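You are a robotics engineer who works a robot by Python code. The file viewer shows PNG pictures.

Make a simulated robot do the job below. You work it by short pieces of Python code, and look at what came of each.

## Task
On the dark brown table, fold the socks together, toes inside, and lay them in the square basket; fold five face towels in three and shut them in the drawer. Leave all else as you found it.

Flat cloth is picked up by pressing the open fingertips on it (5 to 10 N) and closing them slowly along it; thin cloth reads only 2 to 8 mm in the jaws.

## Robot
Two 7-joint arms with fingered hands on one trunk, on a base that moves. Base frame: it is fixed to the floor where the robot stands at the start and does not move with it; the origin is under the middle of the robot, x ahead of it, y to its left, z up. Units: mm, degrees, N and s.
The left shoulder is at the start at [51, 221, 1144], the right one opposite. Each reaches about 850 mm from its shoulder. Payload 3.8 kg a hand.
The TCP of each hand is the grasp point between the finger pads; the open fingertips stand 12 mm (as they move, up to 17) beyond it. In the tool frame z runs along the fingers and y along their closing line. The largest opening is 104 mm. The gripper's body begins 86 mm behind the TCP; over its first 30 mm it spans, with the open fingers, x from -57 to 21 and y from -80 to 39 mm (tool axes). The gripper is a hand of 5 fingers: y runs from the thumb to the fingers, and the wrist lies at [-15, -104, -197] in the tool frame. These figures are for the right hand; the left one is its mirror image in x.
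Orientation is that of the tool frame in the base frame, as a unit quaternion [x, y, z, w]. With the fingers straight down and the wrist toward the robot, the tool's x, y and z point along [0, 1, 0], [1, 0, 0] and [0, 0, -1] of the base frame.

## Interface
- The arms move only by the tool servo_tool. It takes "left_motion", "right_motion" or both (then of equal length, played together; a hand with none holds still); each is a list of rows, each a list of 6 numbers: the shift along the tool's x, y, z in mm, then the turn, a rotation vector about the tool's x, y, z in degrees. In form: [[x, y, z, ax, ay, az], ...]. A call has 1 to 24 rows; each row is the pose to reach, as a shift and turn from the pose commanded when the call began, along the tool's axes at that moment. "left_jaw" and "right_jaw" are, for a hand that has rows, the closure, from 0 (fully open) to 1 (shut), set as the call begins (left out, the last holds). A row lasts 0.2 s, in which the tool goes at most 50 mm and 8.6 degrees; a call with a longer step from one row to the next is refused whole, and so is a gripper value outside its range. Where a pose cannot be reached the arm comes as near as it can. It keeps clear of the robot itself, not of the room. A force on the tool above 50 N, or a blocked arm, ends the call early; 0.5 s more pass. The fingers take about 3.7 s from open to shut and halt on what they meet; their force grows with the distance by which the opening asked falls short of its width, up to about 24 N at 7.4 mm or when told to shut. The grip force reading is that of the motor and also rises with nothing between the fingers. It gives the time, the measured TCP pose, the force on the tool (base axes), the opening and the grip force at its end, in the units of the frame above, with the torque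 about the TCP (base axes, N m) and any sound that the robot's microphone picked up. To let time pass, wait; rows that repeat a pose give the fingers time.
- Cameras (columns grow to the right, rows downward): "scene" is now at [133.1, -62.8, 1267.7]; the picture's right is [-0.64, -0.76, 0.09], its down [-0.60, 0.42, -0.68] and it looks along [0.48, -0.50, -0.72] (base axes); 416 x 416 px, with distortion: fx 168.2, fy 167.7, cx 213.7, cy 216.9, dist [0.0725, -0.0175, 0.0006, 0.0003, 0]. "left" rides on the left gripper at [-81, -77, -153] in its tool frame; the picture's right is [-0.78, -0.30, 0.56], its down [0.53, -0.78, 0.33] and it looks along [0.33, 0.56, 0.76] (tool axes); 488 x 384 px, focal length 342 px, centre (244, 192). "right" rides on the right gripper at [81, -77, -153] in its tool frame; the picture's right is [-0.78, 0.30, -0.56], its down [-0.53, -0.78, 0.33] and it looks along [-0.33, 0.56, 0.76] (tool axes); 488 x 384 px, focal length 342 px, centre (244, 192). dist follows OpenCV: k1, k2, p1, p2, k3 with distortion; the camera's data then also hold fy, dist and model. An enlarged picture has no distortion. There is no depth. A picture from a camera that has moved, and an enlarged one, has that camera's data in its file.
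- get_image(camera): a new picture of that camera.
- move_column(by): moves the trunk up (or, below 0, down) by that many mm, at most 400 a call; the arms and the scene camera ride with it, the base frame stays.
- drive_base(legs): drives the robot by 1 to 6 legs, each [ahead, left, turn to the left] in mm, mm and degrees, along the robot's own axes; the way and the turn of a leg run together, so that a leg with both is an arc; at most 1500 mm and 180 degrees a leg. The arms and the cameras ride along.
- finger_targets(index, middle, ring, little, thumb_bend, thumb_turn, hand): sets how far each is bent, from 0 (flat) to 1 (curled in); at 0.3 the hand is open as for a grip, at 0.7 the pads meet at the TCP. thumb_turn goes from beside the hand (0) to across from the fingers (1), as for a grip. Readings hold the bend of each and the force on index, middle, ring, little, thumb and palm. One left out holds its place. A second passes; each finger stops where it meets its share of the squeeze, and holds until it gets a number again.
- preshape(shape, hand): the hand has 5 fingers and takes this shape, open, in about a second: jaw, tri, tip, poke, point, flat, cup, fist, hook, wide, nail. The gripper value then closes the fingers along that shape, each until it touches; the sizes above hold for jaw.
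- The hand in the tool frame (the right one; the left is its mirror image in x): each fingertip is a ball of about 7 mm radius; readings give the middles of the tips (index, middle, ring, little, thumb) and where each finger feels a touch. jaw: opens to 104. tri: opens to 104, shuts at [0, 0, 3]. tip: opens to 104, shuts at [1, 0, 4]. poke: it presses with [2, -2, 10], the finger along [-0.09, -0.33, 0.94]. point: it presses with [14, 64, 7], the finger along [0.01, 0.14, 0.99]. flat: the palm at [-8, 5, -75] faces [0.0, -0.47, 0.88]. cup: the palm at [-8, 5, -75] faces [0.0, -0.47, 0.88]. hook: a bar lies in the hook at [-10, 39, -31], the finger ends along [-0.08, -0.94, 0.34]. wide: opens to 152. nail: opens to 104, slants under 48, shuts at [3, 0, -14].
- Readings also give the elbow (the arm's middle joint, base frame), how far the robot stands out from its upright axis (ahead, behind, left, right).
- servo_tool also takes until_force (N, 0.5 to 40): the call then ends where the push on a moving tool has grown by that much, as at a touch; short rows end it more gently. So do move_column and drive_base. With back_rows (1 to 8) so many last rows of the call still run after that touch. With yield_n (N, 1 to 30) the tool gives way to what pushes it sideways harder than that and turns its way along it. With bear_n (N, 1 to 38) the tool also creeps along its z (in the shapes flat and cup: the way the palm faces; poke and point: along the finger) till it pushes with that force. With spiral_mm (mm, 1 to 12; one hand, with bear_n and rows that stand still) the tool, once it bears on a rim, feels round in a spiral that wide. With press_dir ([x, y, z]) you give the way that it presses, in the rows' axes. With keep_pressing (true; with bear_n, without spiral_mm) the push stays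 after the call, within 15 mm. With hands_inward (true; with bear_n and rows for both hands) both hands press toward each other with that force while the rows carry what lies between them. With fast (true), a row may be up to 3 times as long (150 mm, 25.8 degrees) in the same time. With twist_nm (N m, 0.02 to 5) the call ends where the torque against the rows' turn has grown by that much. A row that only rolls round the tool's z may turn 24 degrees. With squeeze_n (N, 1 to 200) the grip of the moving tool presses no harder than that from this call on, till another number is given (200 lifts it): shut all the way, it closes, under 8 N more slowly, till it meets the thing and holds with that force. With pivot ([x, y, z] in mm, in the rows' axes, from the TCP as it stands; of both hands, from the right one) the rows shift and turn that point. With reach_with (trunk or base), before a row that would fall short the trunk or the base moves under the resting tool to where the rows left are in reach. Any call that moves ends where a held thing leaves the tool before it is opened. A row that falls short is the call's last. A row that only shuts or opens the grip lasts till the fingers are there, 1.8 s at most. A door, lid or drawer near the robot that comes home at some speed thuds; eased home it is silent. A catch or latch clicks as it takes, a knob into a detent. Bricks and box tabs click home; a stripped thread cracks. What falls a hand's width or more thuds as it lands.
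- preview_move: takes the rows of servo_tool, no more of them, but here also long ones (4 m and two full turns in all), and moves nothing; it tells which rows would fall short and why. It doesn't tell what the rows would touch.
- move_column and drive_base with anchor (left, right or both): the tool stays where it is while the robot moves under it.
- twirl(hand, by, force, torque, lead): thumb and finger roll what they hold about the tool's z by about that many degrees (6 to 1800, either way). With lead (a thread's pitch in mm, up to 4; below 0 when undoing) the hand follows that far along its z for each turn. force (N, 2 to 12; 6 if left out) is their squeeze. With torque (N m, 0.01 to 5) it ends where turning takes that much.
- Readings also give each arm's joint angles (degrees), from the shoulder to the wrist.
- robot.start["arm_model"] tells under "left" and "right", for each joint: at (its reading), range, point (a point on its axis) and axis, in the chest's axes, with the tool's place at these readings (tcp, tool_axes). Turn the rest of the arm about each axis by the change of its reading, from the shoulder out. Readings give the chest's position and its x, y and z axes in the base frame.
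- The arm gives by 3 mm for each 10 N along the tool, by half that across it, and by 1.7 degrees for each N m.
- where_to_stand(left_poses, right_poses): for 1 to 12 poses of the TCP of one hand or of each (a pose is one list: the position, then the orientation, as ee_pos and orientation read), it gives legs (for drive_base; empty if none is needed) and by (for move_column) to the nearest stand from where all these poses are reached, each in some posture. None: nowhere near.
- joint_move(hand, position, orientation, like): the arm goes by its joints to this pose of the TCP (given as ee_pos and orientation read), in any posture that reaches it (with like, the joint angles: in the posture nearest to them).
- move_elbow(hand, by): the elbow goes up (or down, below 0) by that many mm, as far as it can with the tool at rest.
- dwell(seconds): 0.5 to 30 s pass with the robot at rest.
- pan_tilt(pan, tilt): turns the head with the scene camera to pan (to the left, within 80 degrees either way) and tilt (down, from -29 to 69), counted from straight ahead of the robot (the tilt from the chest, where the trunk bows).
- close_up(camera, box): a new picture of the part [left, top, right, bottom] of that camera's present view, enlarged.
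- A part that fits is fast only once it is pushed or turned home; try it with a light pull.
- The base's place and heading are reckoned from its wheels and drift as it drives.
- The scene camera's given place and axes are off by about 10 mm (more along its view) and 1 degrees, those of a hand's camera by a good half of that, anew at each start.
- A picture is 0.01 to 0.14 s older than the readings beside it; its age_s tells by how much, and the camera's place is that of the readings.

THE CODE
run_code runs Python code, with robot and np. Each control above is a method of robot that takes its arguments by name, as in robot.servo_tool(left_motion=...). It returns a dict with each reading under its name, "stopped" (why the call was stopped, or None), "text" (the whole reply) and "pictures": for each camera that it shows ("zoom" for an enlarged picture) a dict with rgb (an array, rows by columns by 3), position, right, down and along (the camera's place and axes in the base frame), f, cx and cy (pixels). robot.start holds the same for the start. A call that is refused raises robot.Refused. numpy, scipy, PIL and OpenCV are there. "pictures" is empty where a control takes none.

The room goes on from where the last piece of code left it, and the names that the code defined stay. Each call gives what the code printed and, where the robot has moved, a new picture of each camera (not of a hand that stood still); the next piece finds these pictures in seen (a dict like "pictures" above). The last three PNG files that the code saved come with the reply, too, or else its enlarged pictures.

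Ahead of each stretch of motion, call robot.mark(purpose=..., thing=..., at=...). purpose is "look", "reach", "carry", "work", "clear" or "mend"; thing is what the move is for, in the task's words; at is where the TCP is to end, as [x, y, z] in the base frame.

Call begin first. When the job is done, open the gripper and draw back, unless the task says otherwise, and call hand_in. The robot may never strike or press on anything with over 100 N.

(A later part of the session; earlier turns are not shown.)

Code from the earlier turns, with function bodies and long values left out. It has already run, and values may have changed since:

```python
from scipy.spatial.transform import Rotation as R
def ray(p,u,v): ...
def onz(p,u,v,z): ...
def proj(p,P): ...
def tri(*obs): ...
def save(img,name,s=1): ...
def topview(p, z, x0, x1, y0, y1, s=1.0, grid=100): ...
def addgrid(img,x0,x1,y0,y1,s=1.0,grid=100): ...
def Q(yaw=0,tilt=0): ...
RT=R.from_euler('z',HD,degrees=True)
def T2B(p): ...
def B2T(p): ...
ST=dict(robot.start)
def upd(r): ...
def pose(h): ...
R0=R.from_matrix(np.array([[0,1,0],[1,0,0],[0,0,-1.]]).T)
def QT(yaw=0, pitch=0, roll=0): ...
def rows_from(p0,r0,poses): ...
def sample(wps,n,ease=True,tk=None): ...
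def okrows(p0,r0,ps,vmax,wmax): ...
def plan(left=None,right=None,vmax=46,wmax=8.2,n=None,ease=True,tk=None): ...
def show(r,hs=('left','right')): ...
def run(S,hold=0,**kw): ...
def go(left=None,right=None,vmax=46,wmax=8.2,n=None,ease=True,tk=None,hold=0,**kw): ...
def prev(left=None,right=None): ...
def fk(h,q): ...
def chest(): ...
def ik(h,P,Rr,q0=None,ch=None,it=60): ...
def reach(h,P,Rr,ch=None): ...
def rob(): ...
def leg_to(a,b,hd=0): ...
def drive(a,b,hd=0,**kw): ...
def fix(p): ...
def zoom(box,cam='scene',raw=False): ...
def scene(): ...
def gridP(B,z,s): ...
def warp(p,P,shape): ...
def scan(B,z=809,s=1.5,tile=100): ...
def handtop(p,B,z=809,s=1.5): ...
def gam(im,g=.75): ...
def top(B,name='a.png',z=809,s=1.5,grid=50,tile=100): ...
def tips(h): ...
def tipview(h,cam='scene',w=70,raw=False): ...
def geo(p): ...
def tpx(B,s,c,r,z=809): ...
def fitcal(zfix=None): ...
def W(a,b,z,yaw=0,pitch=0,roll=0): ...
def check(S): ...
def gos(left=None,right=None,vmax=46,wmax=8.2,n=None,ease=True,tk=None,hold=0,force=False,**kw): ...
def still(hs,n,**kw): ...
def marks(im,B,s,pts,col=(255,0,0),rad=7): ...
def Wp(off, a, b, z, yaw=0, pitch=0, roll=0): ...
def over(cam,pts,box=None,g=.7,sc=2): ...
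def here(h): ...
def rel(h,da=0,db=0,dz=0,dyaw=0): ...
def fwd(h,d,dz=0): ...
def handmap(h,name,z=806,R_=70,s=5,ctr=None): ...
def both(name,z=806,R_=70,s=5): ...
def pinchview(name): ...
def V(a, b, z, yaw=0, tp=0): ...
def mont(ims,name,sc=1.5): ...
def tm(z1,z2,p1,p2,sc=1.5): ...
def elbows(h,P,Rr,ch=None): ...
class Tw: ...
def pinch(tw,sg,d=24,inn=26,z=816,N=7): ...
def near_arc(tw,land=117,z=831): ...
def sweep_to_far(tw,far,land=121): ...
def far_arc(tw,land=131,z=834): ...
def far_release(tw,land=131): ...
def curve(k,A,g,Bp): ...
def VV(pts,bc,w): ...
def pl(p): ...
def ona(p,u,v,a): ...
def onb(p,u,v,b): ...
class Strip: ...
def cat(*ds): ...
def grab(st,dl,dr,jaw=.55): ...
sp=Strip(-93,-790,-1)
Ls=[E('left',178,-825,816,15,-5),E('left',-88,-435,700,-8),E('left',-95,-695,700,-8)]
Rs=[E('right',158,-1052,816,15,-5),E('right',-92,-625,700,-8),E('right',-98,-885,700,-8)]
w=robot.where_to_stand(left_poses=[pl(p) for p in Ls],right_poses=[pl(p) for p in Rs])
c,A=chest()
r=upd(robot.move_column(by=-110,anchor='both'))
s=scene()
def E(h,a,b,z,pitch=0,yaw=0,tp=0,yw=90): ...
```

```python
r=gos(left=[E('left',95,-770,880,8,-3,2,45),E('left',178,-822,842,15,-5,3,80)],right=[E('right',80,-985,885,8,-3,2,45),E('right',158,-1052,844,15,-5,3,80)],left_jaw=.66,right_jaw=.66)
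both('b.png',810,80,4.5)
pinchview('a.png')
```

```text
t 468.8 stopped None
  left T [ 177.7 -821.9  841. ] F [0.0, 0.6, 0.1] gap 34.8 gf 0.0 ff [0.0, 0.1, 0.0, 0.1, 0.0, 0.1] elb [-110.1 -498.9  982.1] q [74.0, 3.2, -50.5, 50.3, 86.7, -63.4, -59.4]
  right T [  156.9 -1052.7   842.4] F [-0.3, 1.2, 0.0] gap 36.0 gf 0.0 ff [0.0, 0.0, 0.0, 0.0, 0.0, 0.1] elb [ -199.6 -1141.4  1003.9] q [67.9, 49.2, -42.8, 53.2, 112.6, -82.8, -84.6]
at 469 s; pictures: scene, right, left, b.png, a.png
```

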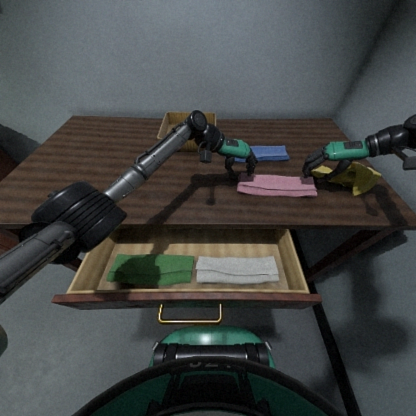

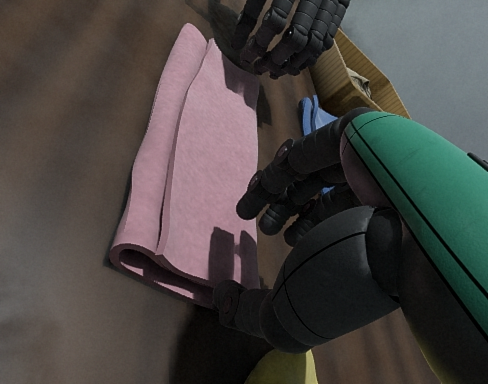

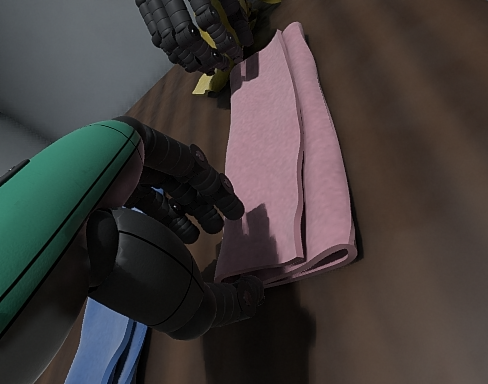

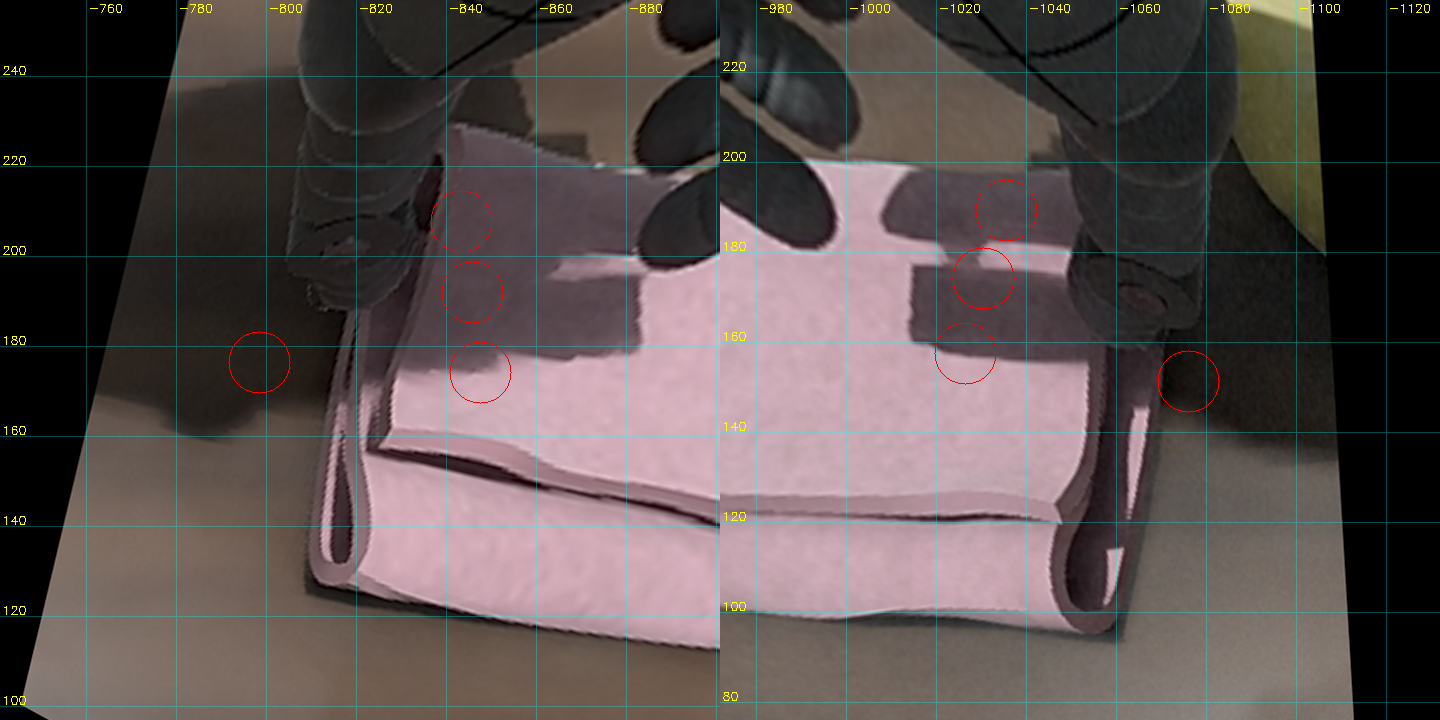

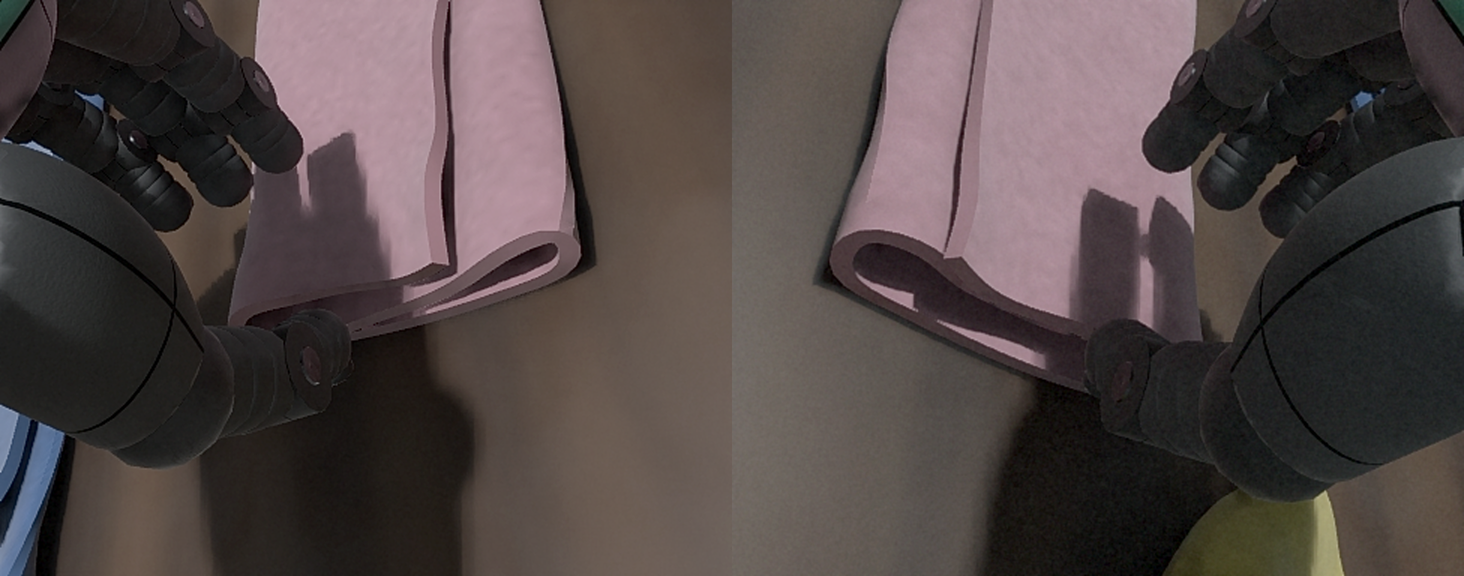

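```python
r=gos(left=[E('left',179,-830,820,15,-5,3,80)],right=[E('right',155,-1051,820,15,-5,3,80)],vmax=9)
r=still(['left','right'],5,bear_n=4)
pinchview('a.png')
r=gos(left=[fwd('left',16)],right=[fwd('right',16)],n=7,ease=False,hold=2,bear_n=4,left_jaw=1.0,right_jaw=1.0)
pinchview('b.png')
```

```text
t 470.1 stopped None
  left T [ 178.6 -830.1  820.5] F [0.3, 1.0, 1.8] gap 35.1 gf 0.1 ff [0.1, 0.1, 0.1, 0.1, 0.9, 0.1] elb [-112.7 -510.7  979.1] q [73.3, 0.8, -50.5, 46.3, 86.5, -61.8, -62.2]
  right T [  155.3 -1051.3   819.8] F [-0.6, 0.7, 0.4] gap 36.0 gf 0.0 ff [0.0, 0.0, 0.1, 0.1, 0.0, 0.0] elb [ -202.  -1140.2   996. ] q [65.6, 48.5, -42.4, 52.5, 112.4, -81.4, -86.5]
t 471.6 stopped None
  left T [ 178.2 -830.2  820.8] F [0.5, 0.6, 3.9] gap 34.2 gf 0.1 ff [0.1, 0.0, 0.0, 0.0, 3.0, 0.0] elb [-112.6 -511.7  979. ] q [73.3, 0.8, -50.6, 46.2, 86.4, -61.8, -62.2]
  right T [  155.1 -1051.1   819.6] F [-1.2, -0.3, 3.9] gap 34.2 gf 0.0 ff [0.1, 0.0, 0.1, 0.0, 3.4, 0.0] elb [ -201.1 -1139.8   995.9] q [65.5, 48.5, -42.5, 52.6, 112.2, -81.3, -86.4]
t 473.9 stopped None
  left T [ 180.  -845.7  821.3] F [0.2, 1.3, 3.1] gap 0.0 gf 23.5 ff [0.0, 0.1, 0.0, 0.1, 0.0, 0.0] elb [-110.4 -527.2  987. ] q [74.8, -2.4, -50.7, 42.1, 85.9, -61.2, -62.9]
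  right T [  158.8 -1035.    819.3] F [-1.8, 0.7, 4.1] gap 0.0 gf 24.0 ff [0.1, 0.1, 0.0, 0.0, 0.0, 0.1] elb [ -199.7 -1136.6   992. ] q [65.1, 47.6, -42.3, 54.2, 111.8, -79.8, -85.0]
at 474 s; pictures: scene, right, left, a.png, b.png
```

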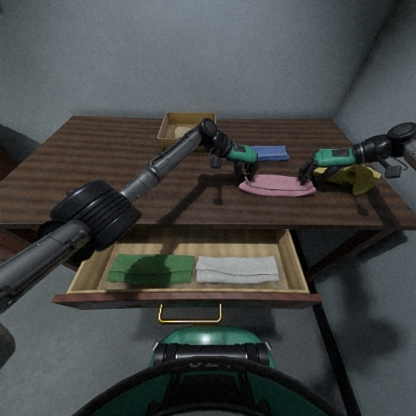

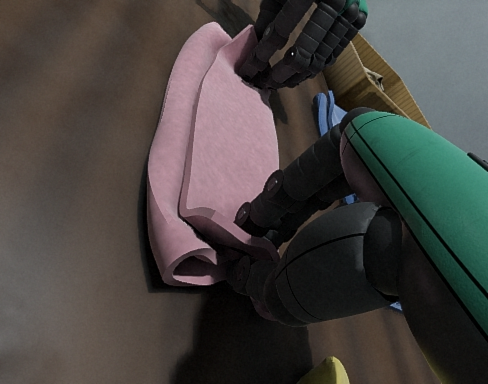

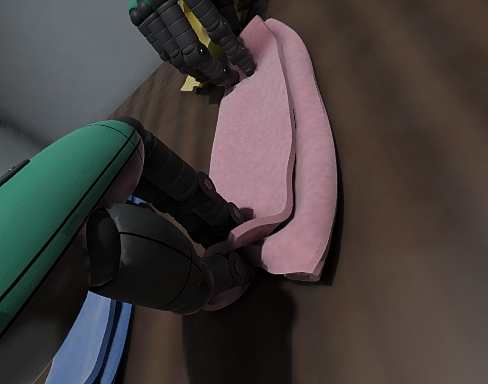

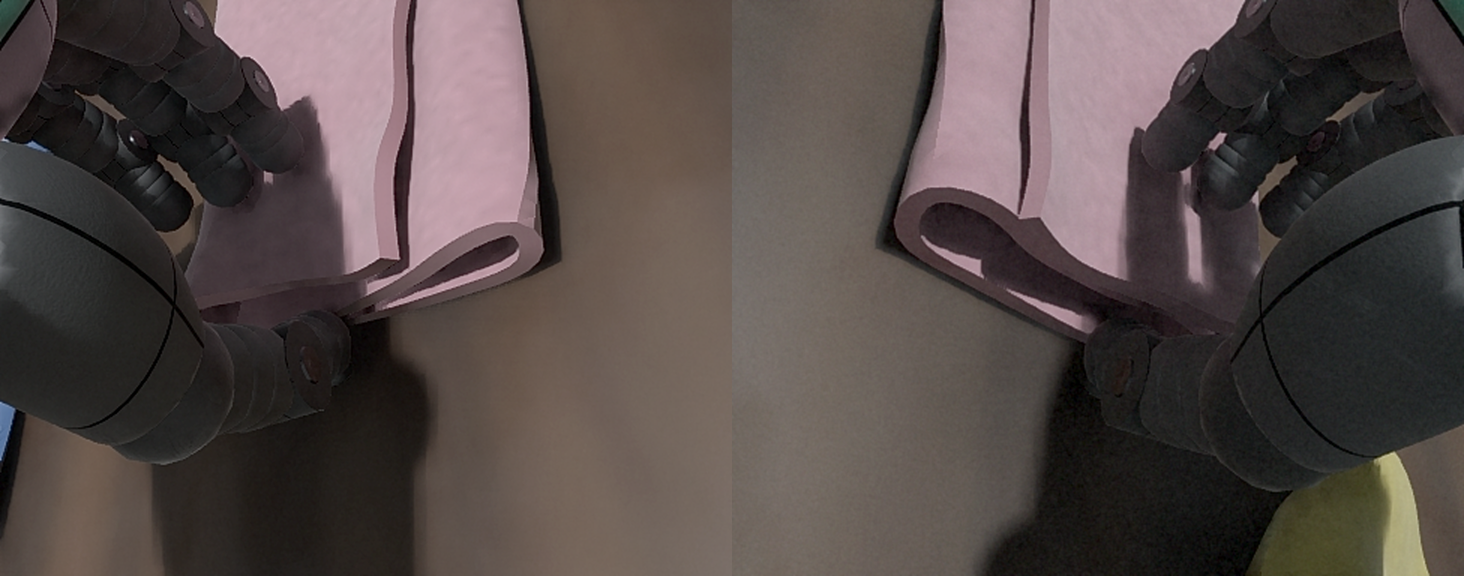

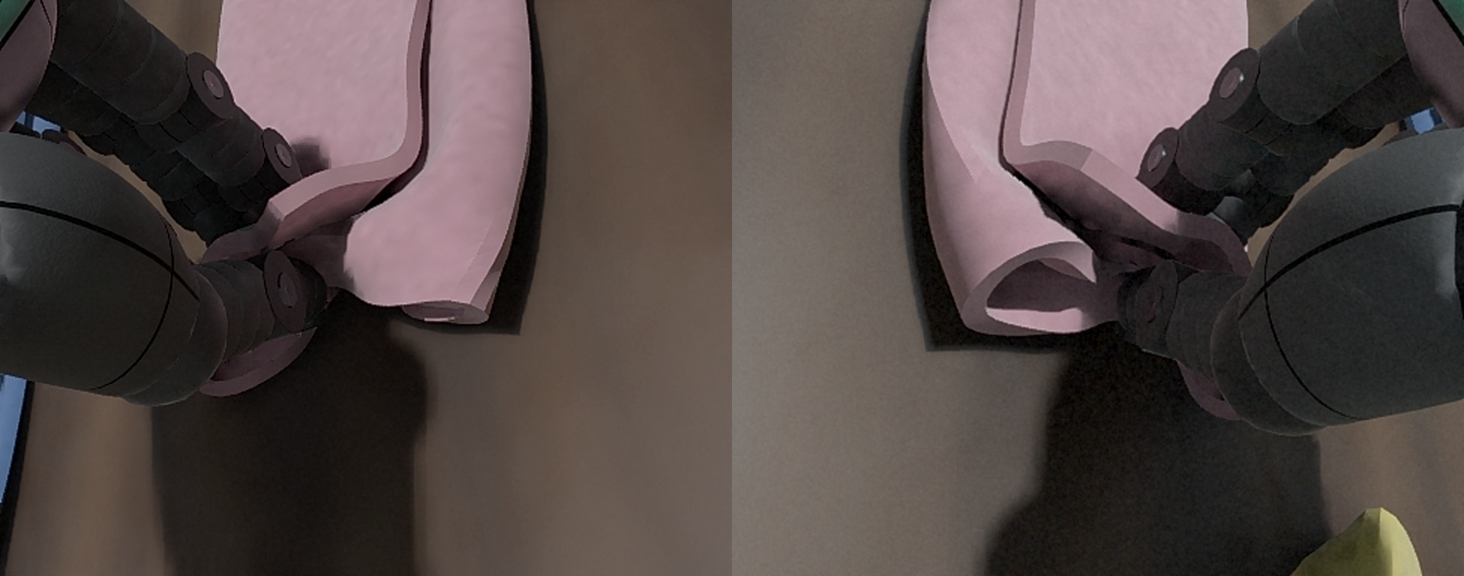

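```python
robot.mark(purpose='carry',thing='pink face towel into the drawer',at=[float(x) for x in T2B([-92,-885,700])])
r=gos(left=[rel('left',0,1,32)],right=[rel('right',0,-1,34)],vmax=10)
pinchview('b.png')
save(gam(zoom([225,140,335,220])['rgb'],.6),'a.png',2)
```

```text
t 475.3 stopped None
  left T [ 180.6 -844.7  851.1] F [-0.2, 0.3, -0.2] gap 0.0 gf 23.8 ff [0.1, 0.1, 0.0, 0.0, 0.1, 0.0] elb [-104.5 -516.2  998.9] q [78.0, 0.1, -54.4, 45.9, 89.4, -61.6, -58.6]
  right T [  159.8 -1036.4   851. ] F [-0.6, 1.0, -0.1] gap 0.0 gf 24.2 ff [0.0, 0.1, 0.0, 0.0, 0.0, 0.0] elb [ -200.6 -1142.   1002.2] q [67.4, 49.1, -41.8, 56.8, 111.6, -81.7, -81.4]
at 477 s; pictures: scene, right, left, b.png, a.png
```

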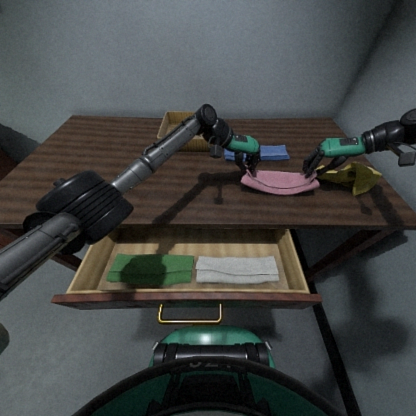

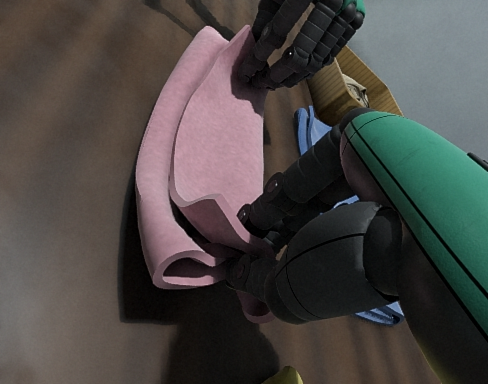

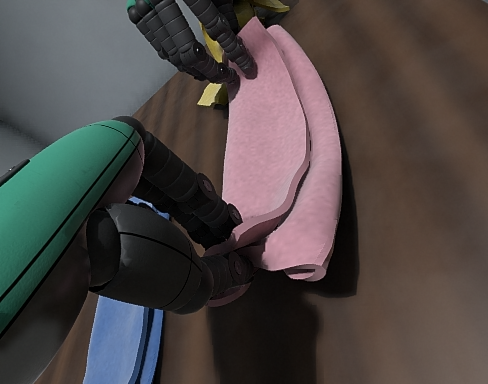

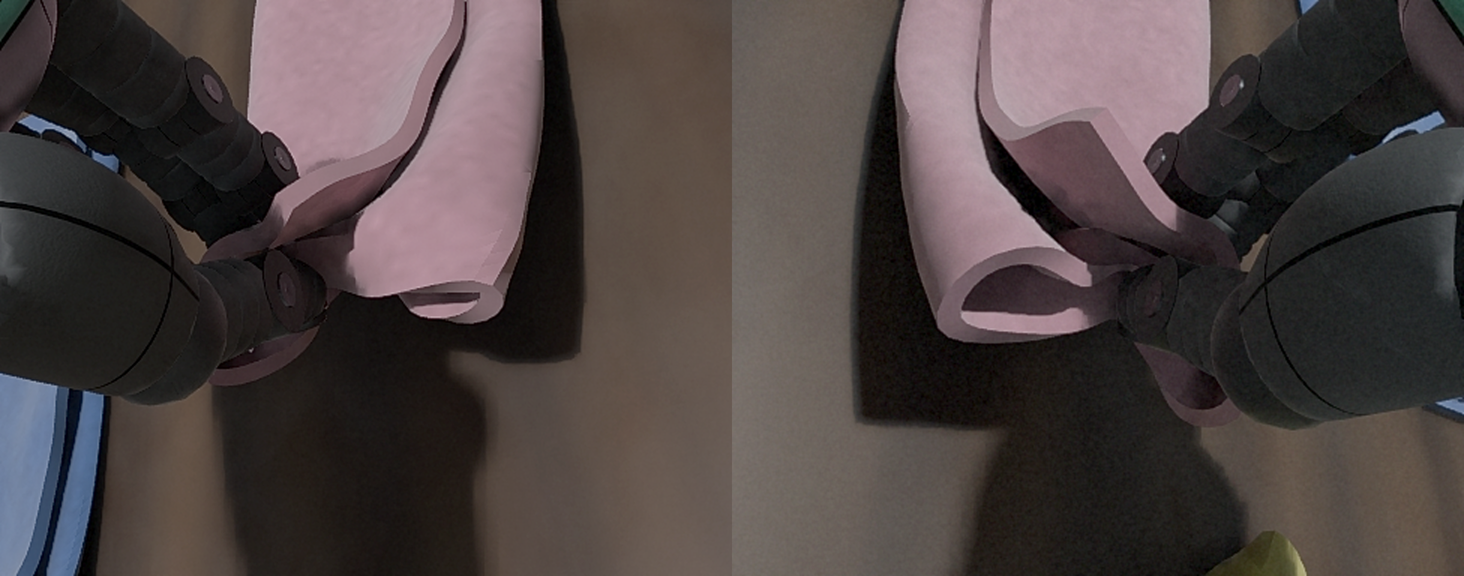

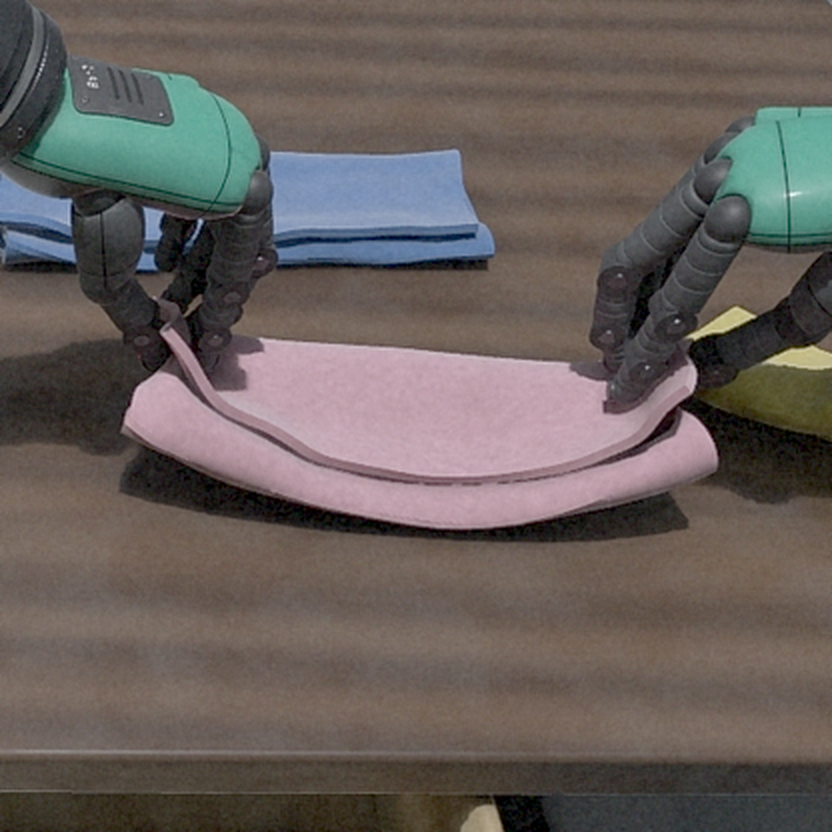

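```python
def EE(a,b,z,yaw=0,pl_=10,pr_=10,half=98,tp=0,yw=80):
    y=np.radians(yaw);u=np.array([-np.sin(y),np.cos(y)])*half
    return dict(left=[E('left',a+u[0],b+u[1],z,pl_,yaw,tp,yw)],right=[E('right',a-u[0],b-u[1],z,pr_,yaw,tp,yw)])
w=cat(EE(130,-915,878,-5,13,12,97,2),EE(0,-835,878,-3,9,4),EE(-84,-795,828,-1,6,-5),EE(-90,-790,760,-1,5,-9),EE(-90,-790,708,-1,5,-10,99))
r=gos(**w,vmax=28,wmax=5)
pinchview('b.png')
save(gam(zoom([175,215,305,315])['rgb'],.6),'a.png',2)
```

```text
t 486.2 stopped None
  left T [ -89.9 -693.9  708.1] F [-0.7, -2.9, 1.5] gap 0.0 gf 24.4 ff [0.0, 0.0, 0.0, 0.0, 0.1, 0.0] elb [-258.3 -287.1  927. ] q [42.6, 49.5, -65.2, 120.5, 63.7, -47.7, -23.6]
  right T [ -92.9 -887.1  708.2] F [0.4, 4.2, 1.3] gap 0.0 gf 23.8 ff [0.0, 0.1, 0.1, 0.1, 0.1, 0.0] elb [ -308.1 -1195.4   992. ] q [39.3, 68.3, -57.0, 124.3, 73.3, -56.2, -32.9]
at 486 s; pictures: scene, right, left, b.png, a.png
```

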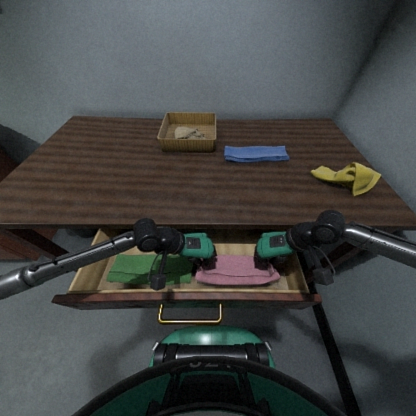

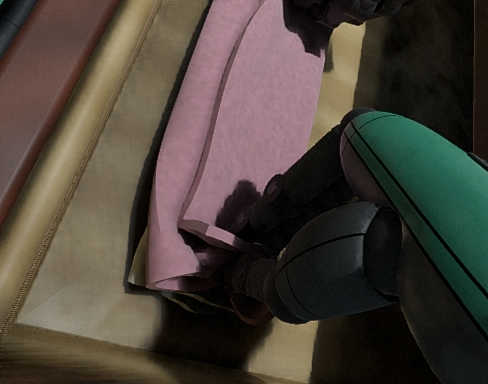

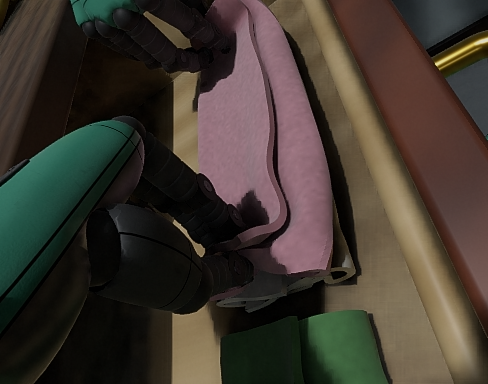

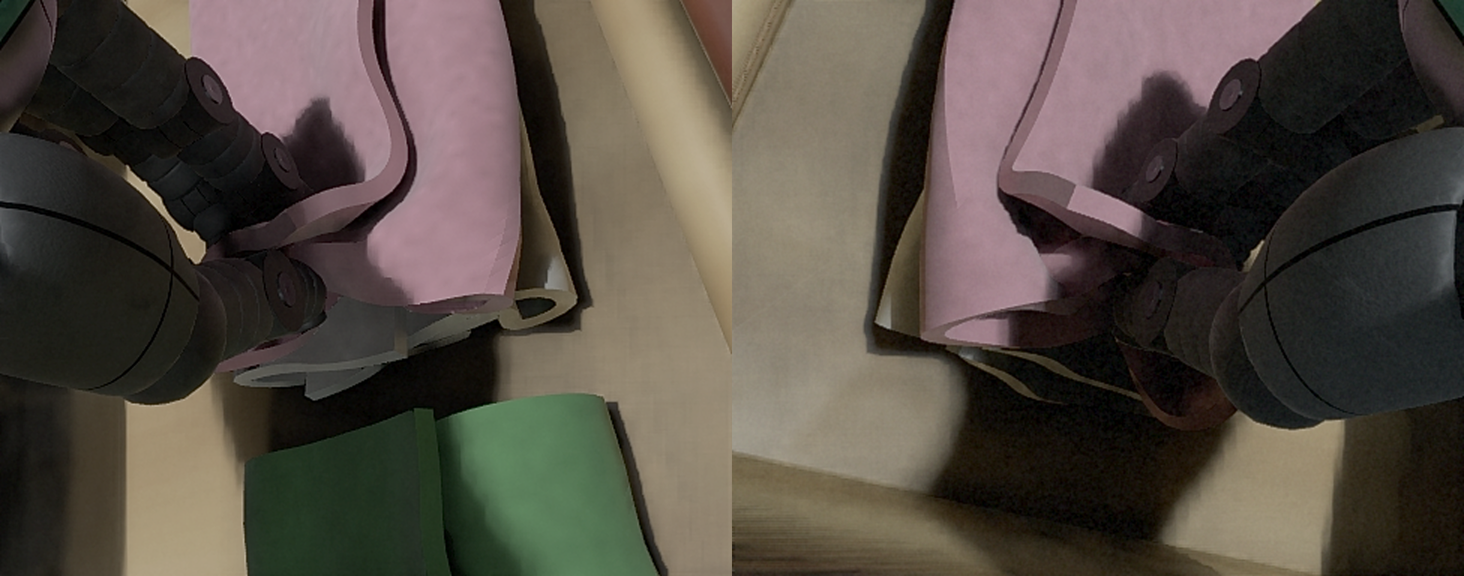

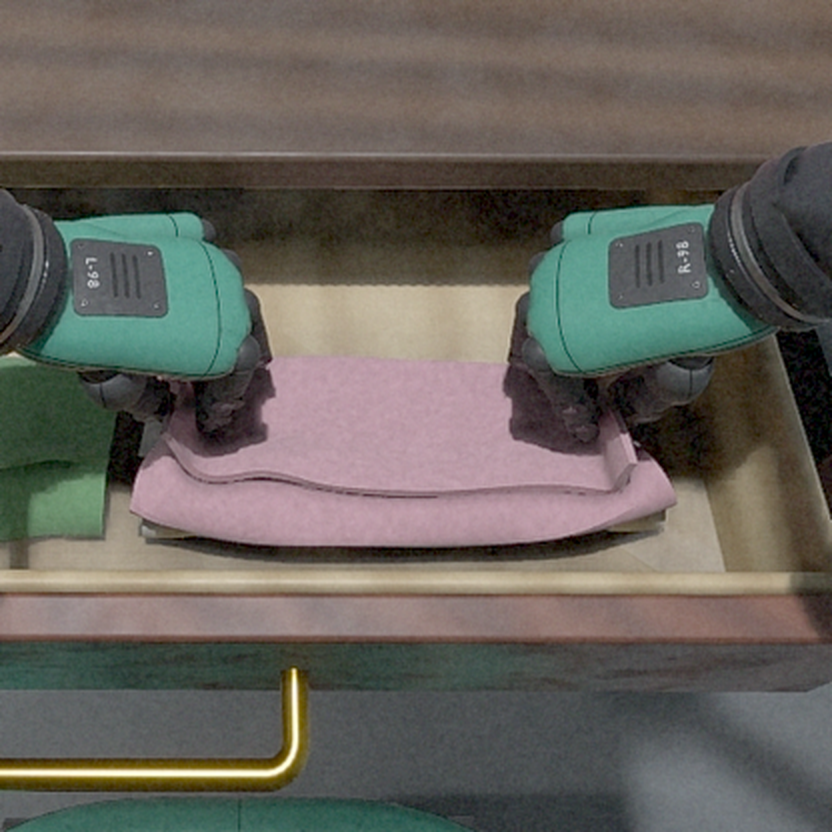

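```python
robot.mark(purpose='clear',thing='pink face towel',at=[float(x) for x in T2B([-90,-888,850])])
r=gos(**EE(-90,-790,714,-1,5,-10,99),n=4,ease=False,hold=3,left_jaw=.66,right_jaw=.68)
pinchview('b.png')
save(gam(zoom([175,215,305,315])['rgb'],.6),'a.png',2)
```

```text
t 488.3 stopped None
  left T [ -87.  -690.1  712.7] F [0.1, 0.6, 0.1] gap 30.4 gf 2.0 ff [0.1, 0.1, 0.0, 0.0, 0.0, 0.1] elb [-257.7 -285.   930. ] q [43.1, 50.1, -64.8, 120.9, 64.6, -48.3, -23.6]
  right T [ -91.1 -889.7  714. ] F [-0.6, 0.6, 0.2] gap 27.5 gf 2.1 ff [0.1, 0.0, 0.0, 0.1, 0.1, 0.1] elb [ -308.  -1196.4   995. ] q [39.8, 68.8, -56.5, 124.9, 73.4, -57.1, -32.0]
at 489 s; pictures: scene, right, left, b.png, a.png
```

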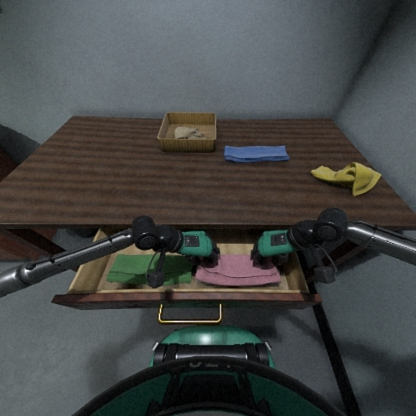

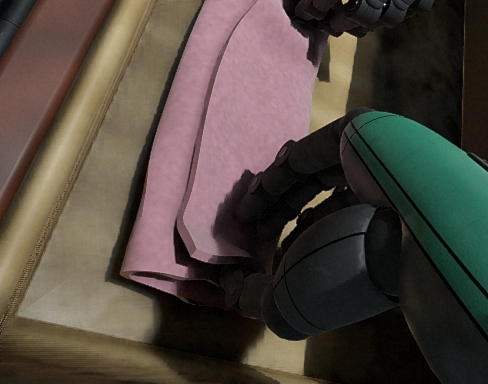

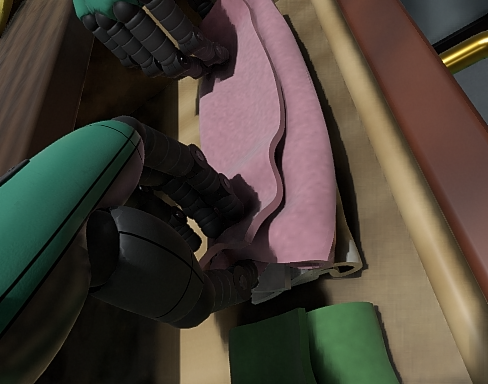

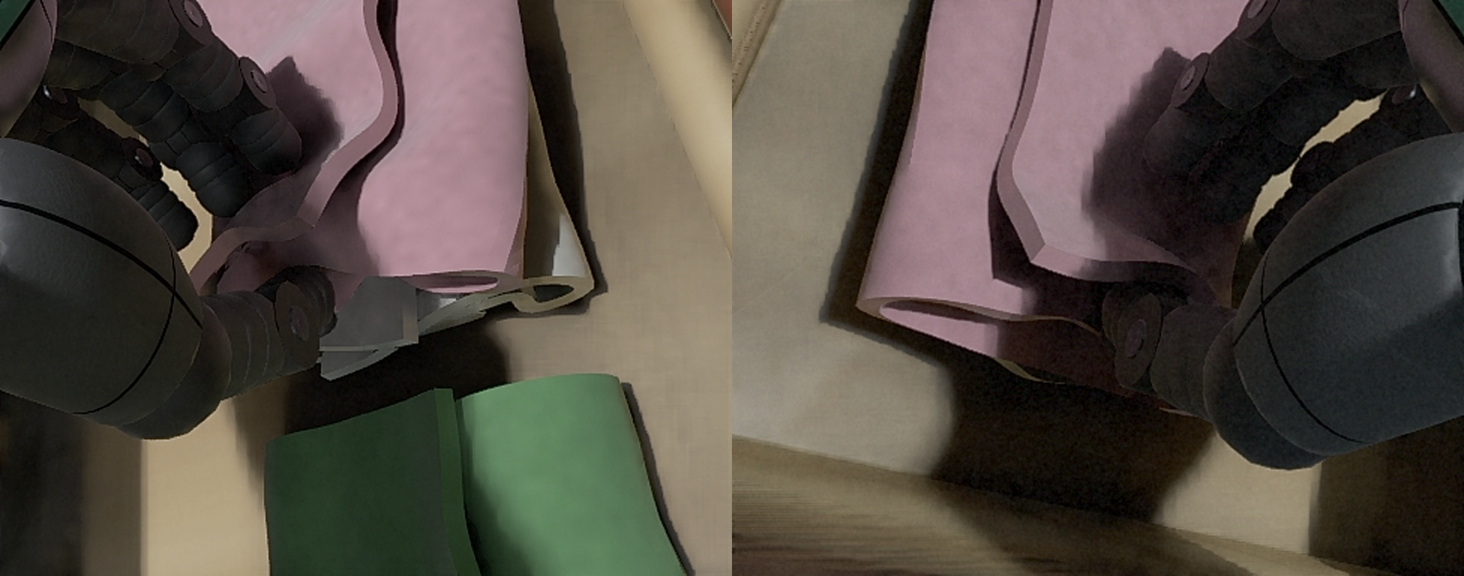

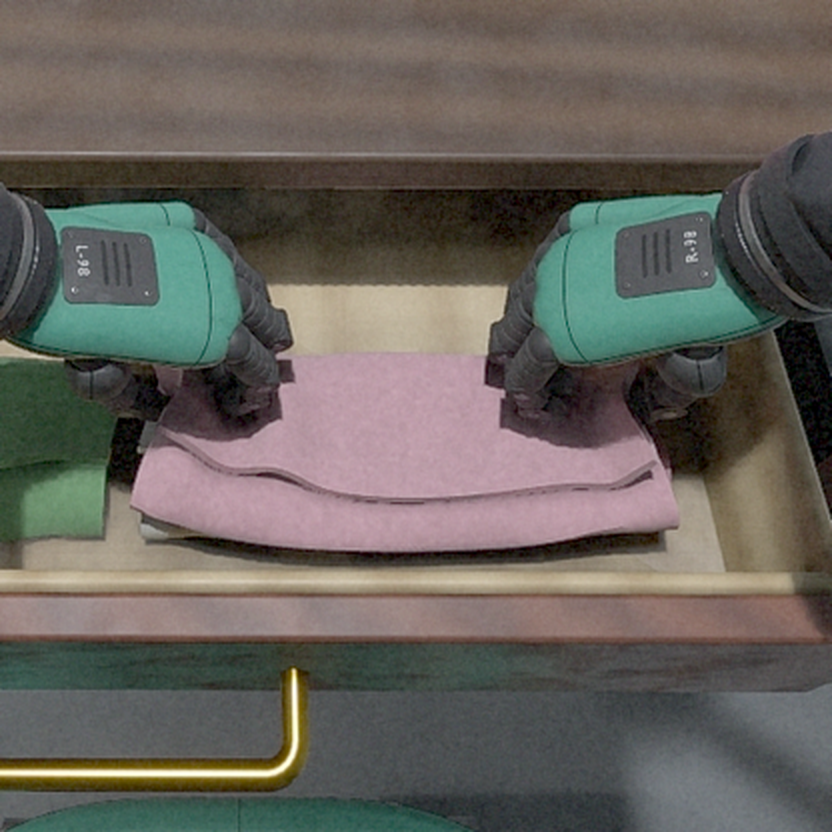

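```python
r=gos(left=[E('left',-88,-672,718,4,-1,0,80),E('left',-88,-660,735,3,-1,0,80),E('left',-88,-662,770,2,-1,0,80)],
      right=[E('right',-92,-900,724,-14,-1,0,80),E('right',-92,-907,742,-15,-1,0,80),E('right',-92,-903,775,-10,-1,0,80)],vmax=12,left_jaw=.6,right_jaw=.66)
pinchview('b.png')
save(gam(zoom([175,215,305,315])['rgb'],.6),'a.png',2)
```

```text
t 490.7 stopped None
  left T [ -88.4 -661.9  770.4] F [-0.1, 0.6, 0.2] gap 40.0 gf 0.0 ff [0.0, 0.0, 0.0, 0.0, 0.1, 0.1] elb [-254.4 -265.2  959. ] q [47.9, 55.5, -60.3, 128.4, 70.1, -56.9, -19.3]
  right T [ -91.9 -903.   775.8] F [-0.5, 0.4, 0.1] gap 34.2 gf 0.1 ff [0.0, 0.0, 0.1, 0.0, 0.0, 0.0] elb [ -314.5 -1208.9  1026.2] q [43.7, 74.6, -51.1, 130.4, 82.4, -62.3, -31.9]
at 491 s; pictures: scene, right, left, b.png, a.png
```

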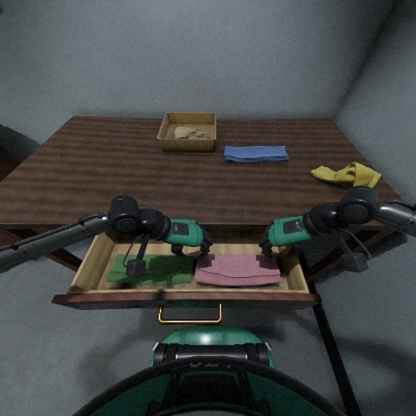

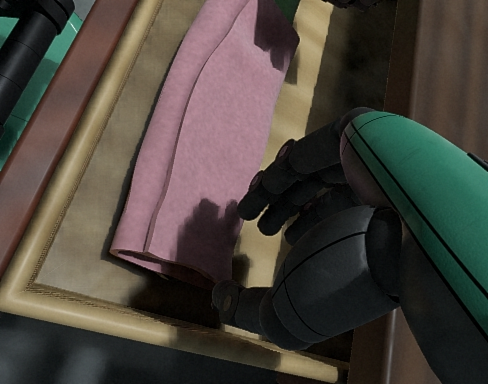

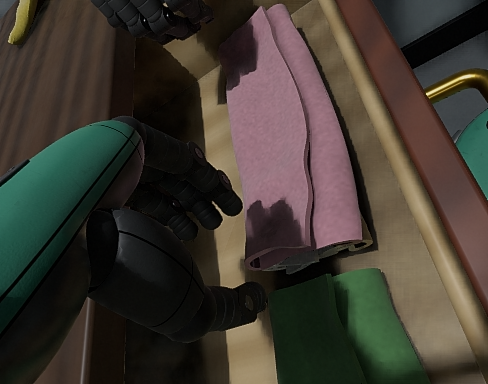

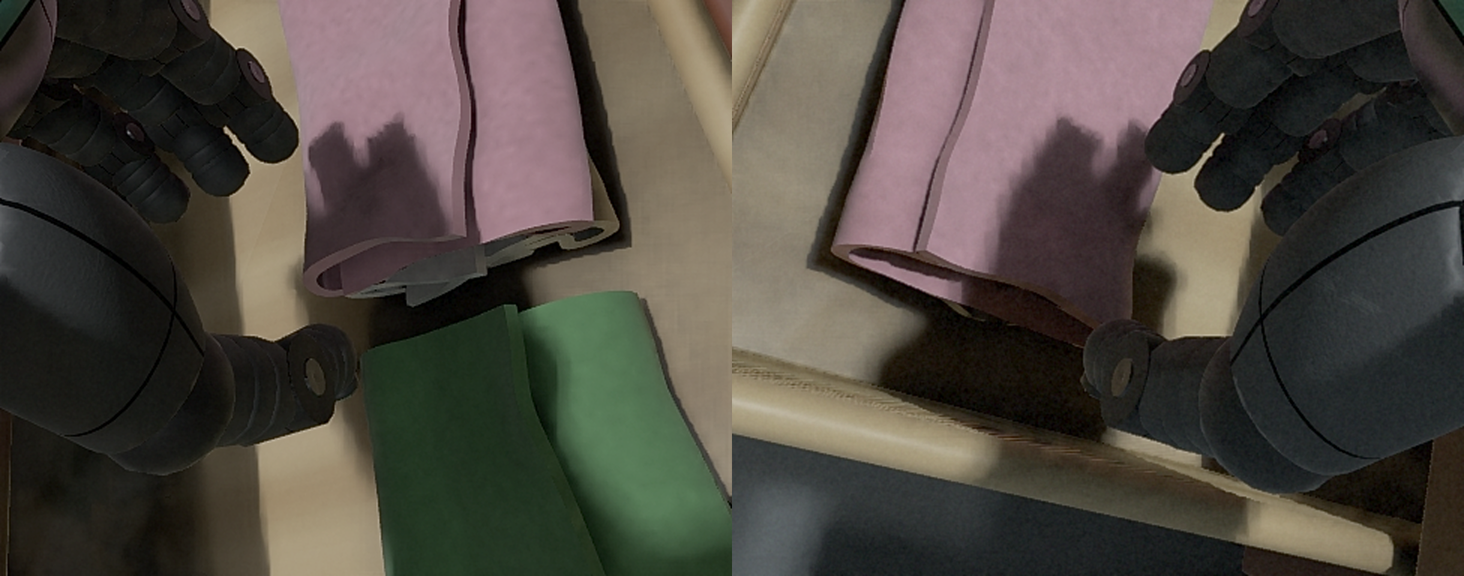

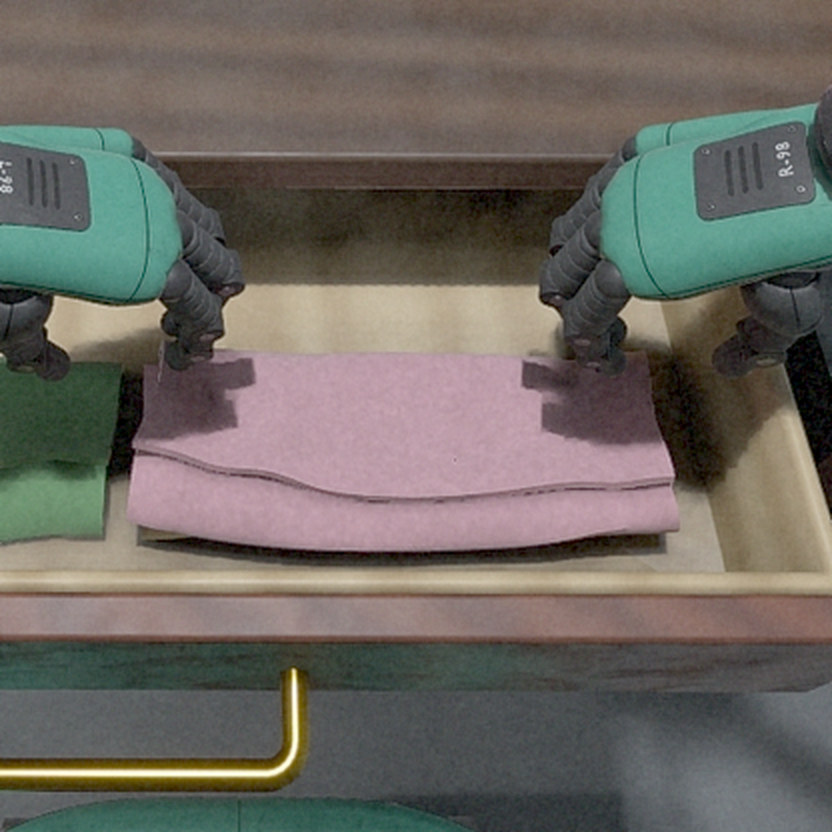

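```python
top((260,440,-1060,-730),'c.png',814,3,50,80);
robot.mark(purpose='reach',thing='blue face towel',at=[float(x) for x in T2B([345,-897,826])])
r=gos(left=[E('left',-75,-660,845,3,-1,0,80),E('left',10,-655,875,8,-1,1,80),E('left',100,-650,868,13,-1,2,80)],
      right=[E('right',-80,-903,850,-6,-1,0,75),E('right',40,-900,890,0,0,3,55),V(240,-898,880,22,8),V(346,-897,842,5,8)],left_jaw=.66,right_jaw=.76)
handmap('right','b.png',816,80,5);
```

```text
t 494.5 stopped None
  left T [  99.8 -650.7  869. ] F [0.0, 0.7, 0.1] gap 36.8 gf 0.0 ff [0.1, 0.0, 0.1, 0.0, 0.0, 0.1] elb [-179.2 -320.1  968.1] q [63.3, 40.3, -48.5, 93.5, 94.9, -65.6, -45.6]
  right T [ 346.1 -898.3  842.1] F [-0.9, 0.6, 0.5] gap 23.8 gf 0.1 ff [0.0, 0.1, 0.0, 0.0, 0.0, 0.0] elb [-105.  -989.8 1020.1] q [81.9, 15.5, -53.1, 39.2, 43.4, -49.9, 14.6]
at 494 s; pictures: scene, right, left, c.png, b.png
```

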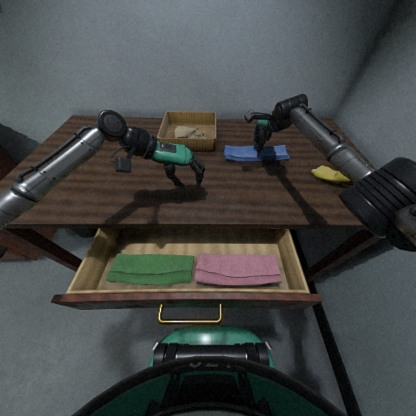

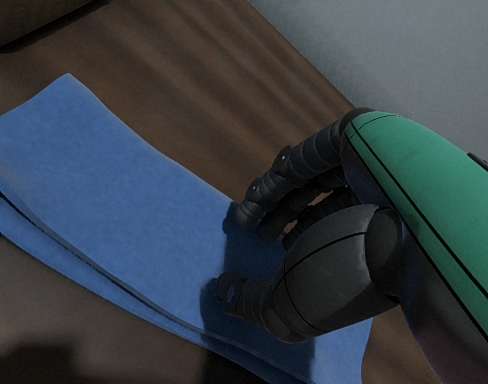

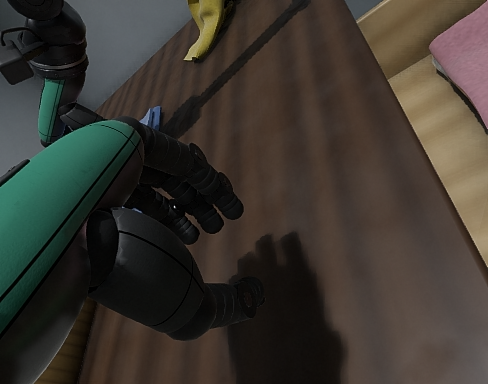

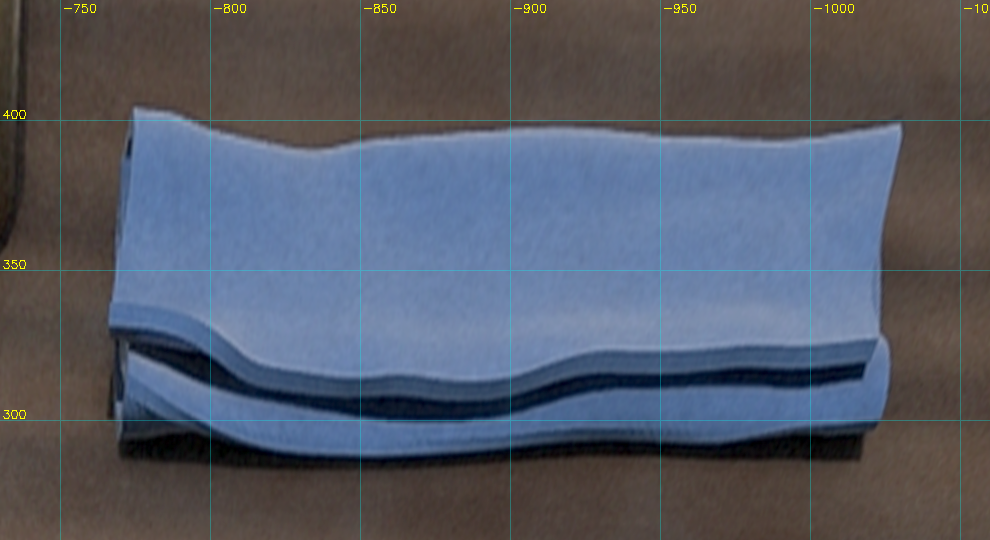

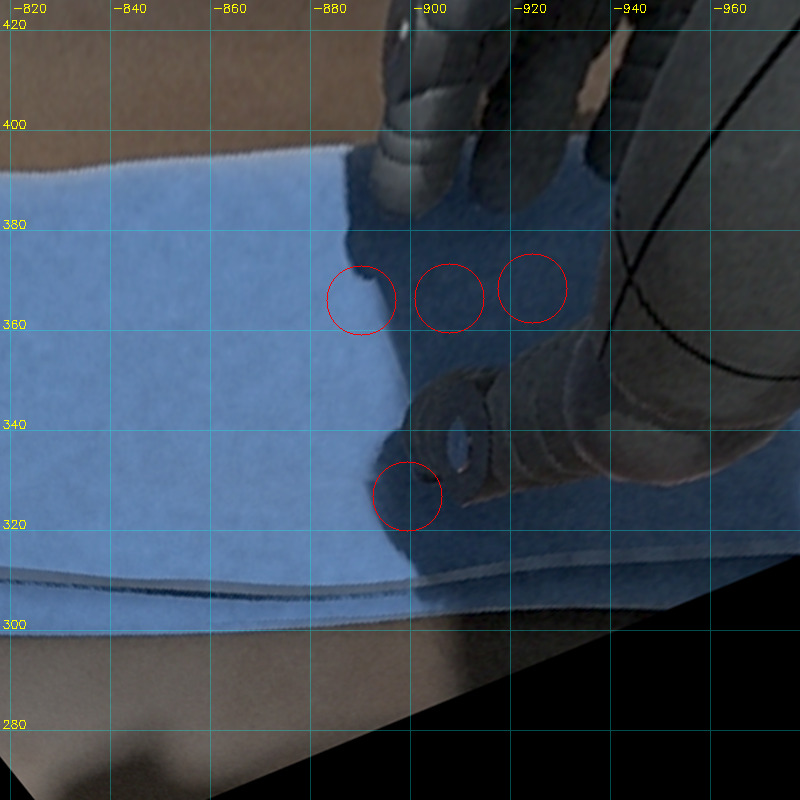

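```python
r=gos(right=[V(346,-893,815,5,2)],vmax=5,ease=False,until_force=1.5)
robot.mark(purpose='carry',thing='blue face towel, slide nearer',at=[float(x) for x in T2B([112,-800,824])])
z0=here('right')[0][2]
r=gos(right=[rel('right',-234,92,-0.5)],vmax=22)
top((30,230,-980,-620),'c.png',814,3,50,80);
```

```text
t 496.1 stopped stopped in row 6 (right hand): the force on the tool changed by as much as was asked; the commanded pose now lies on the row's line, as far along as the tool got
  right T [ 348.3 -895.6  824.9] F [-0.8, 0.2, 1.6] gap 25.5 gf 0.0 ff [0.0, 0.0, 0.0, 0.0, 0.1, 0.0] elb [ -93.9 -948.9 1042. ] q [86.6, 7.3, -51.5, 21.2, 47.3, -47.9, 5.3]
t 499.6 stopped None
  right T [ 114.  -804.7  825.9] F [-0.5, 0.5, 0.2] gap 22.9 gf 0.0 ff [0.0, 0.0, 0.0, 0.0, 0.0, 0.0] elb [ -186.3 -1092.1   948.1] q [60.1, 37.4, -56.8, 110.2, 29.2, -80.1, 52.6]
at 500 s; pictures: scene, right, c.png
```

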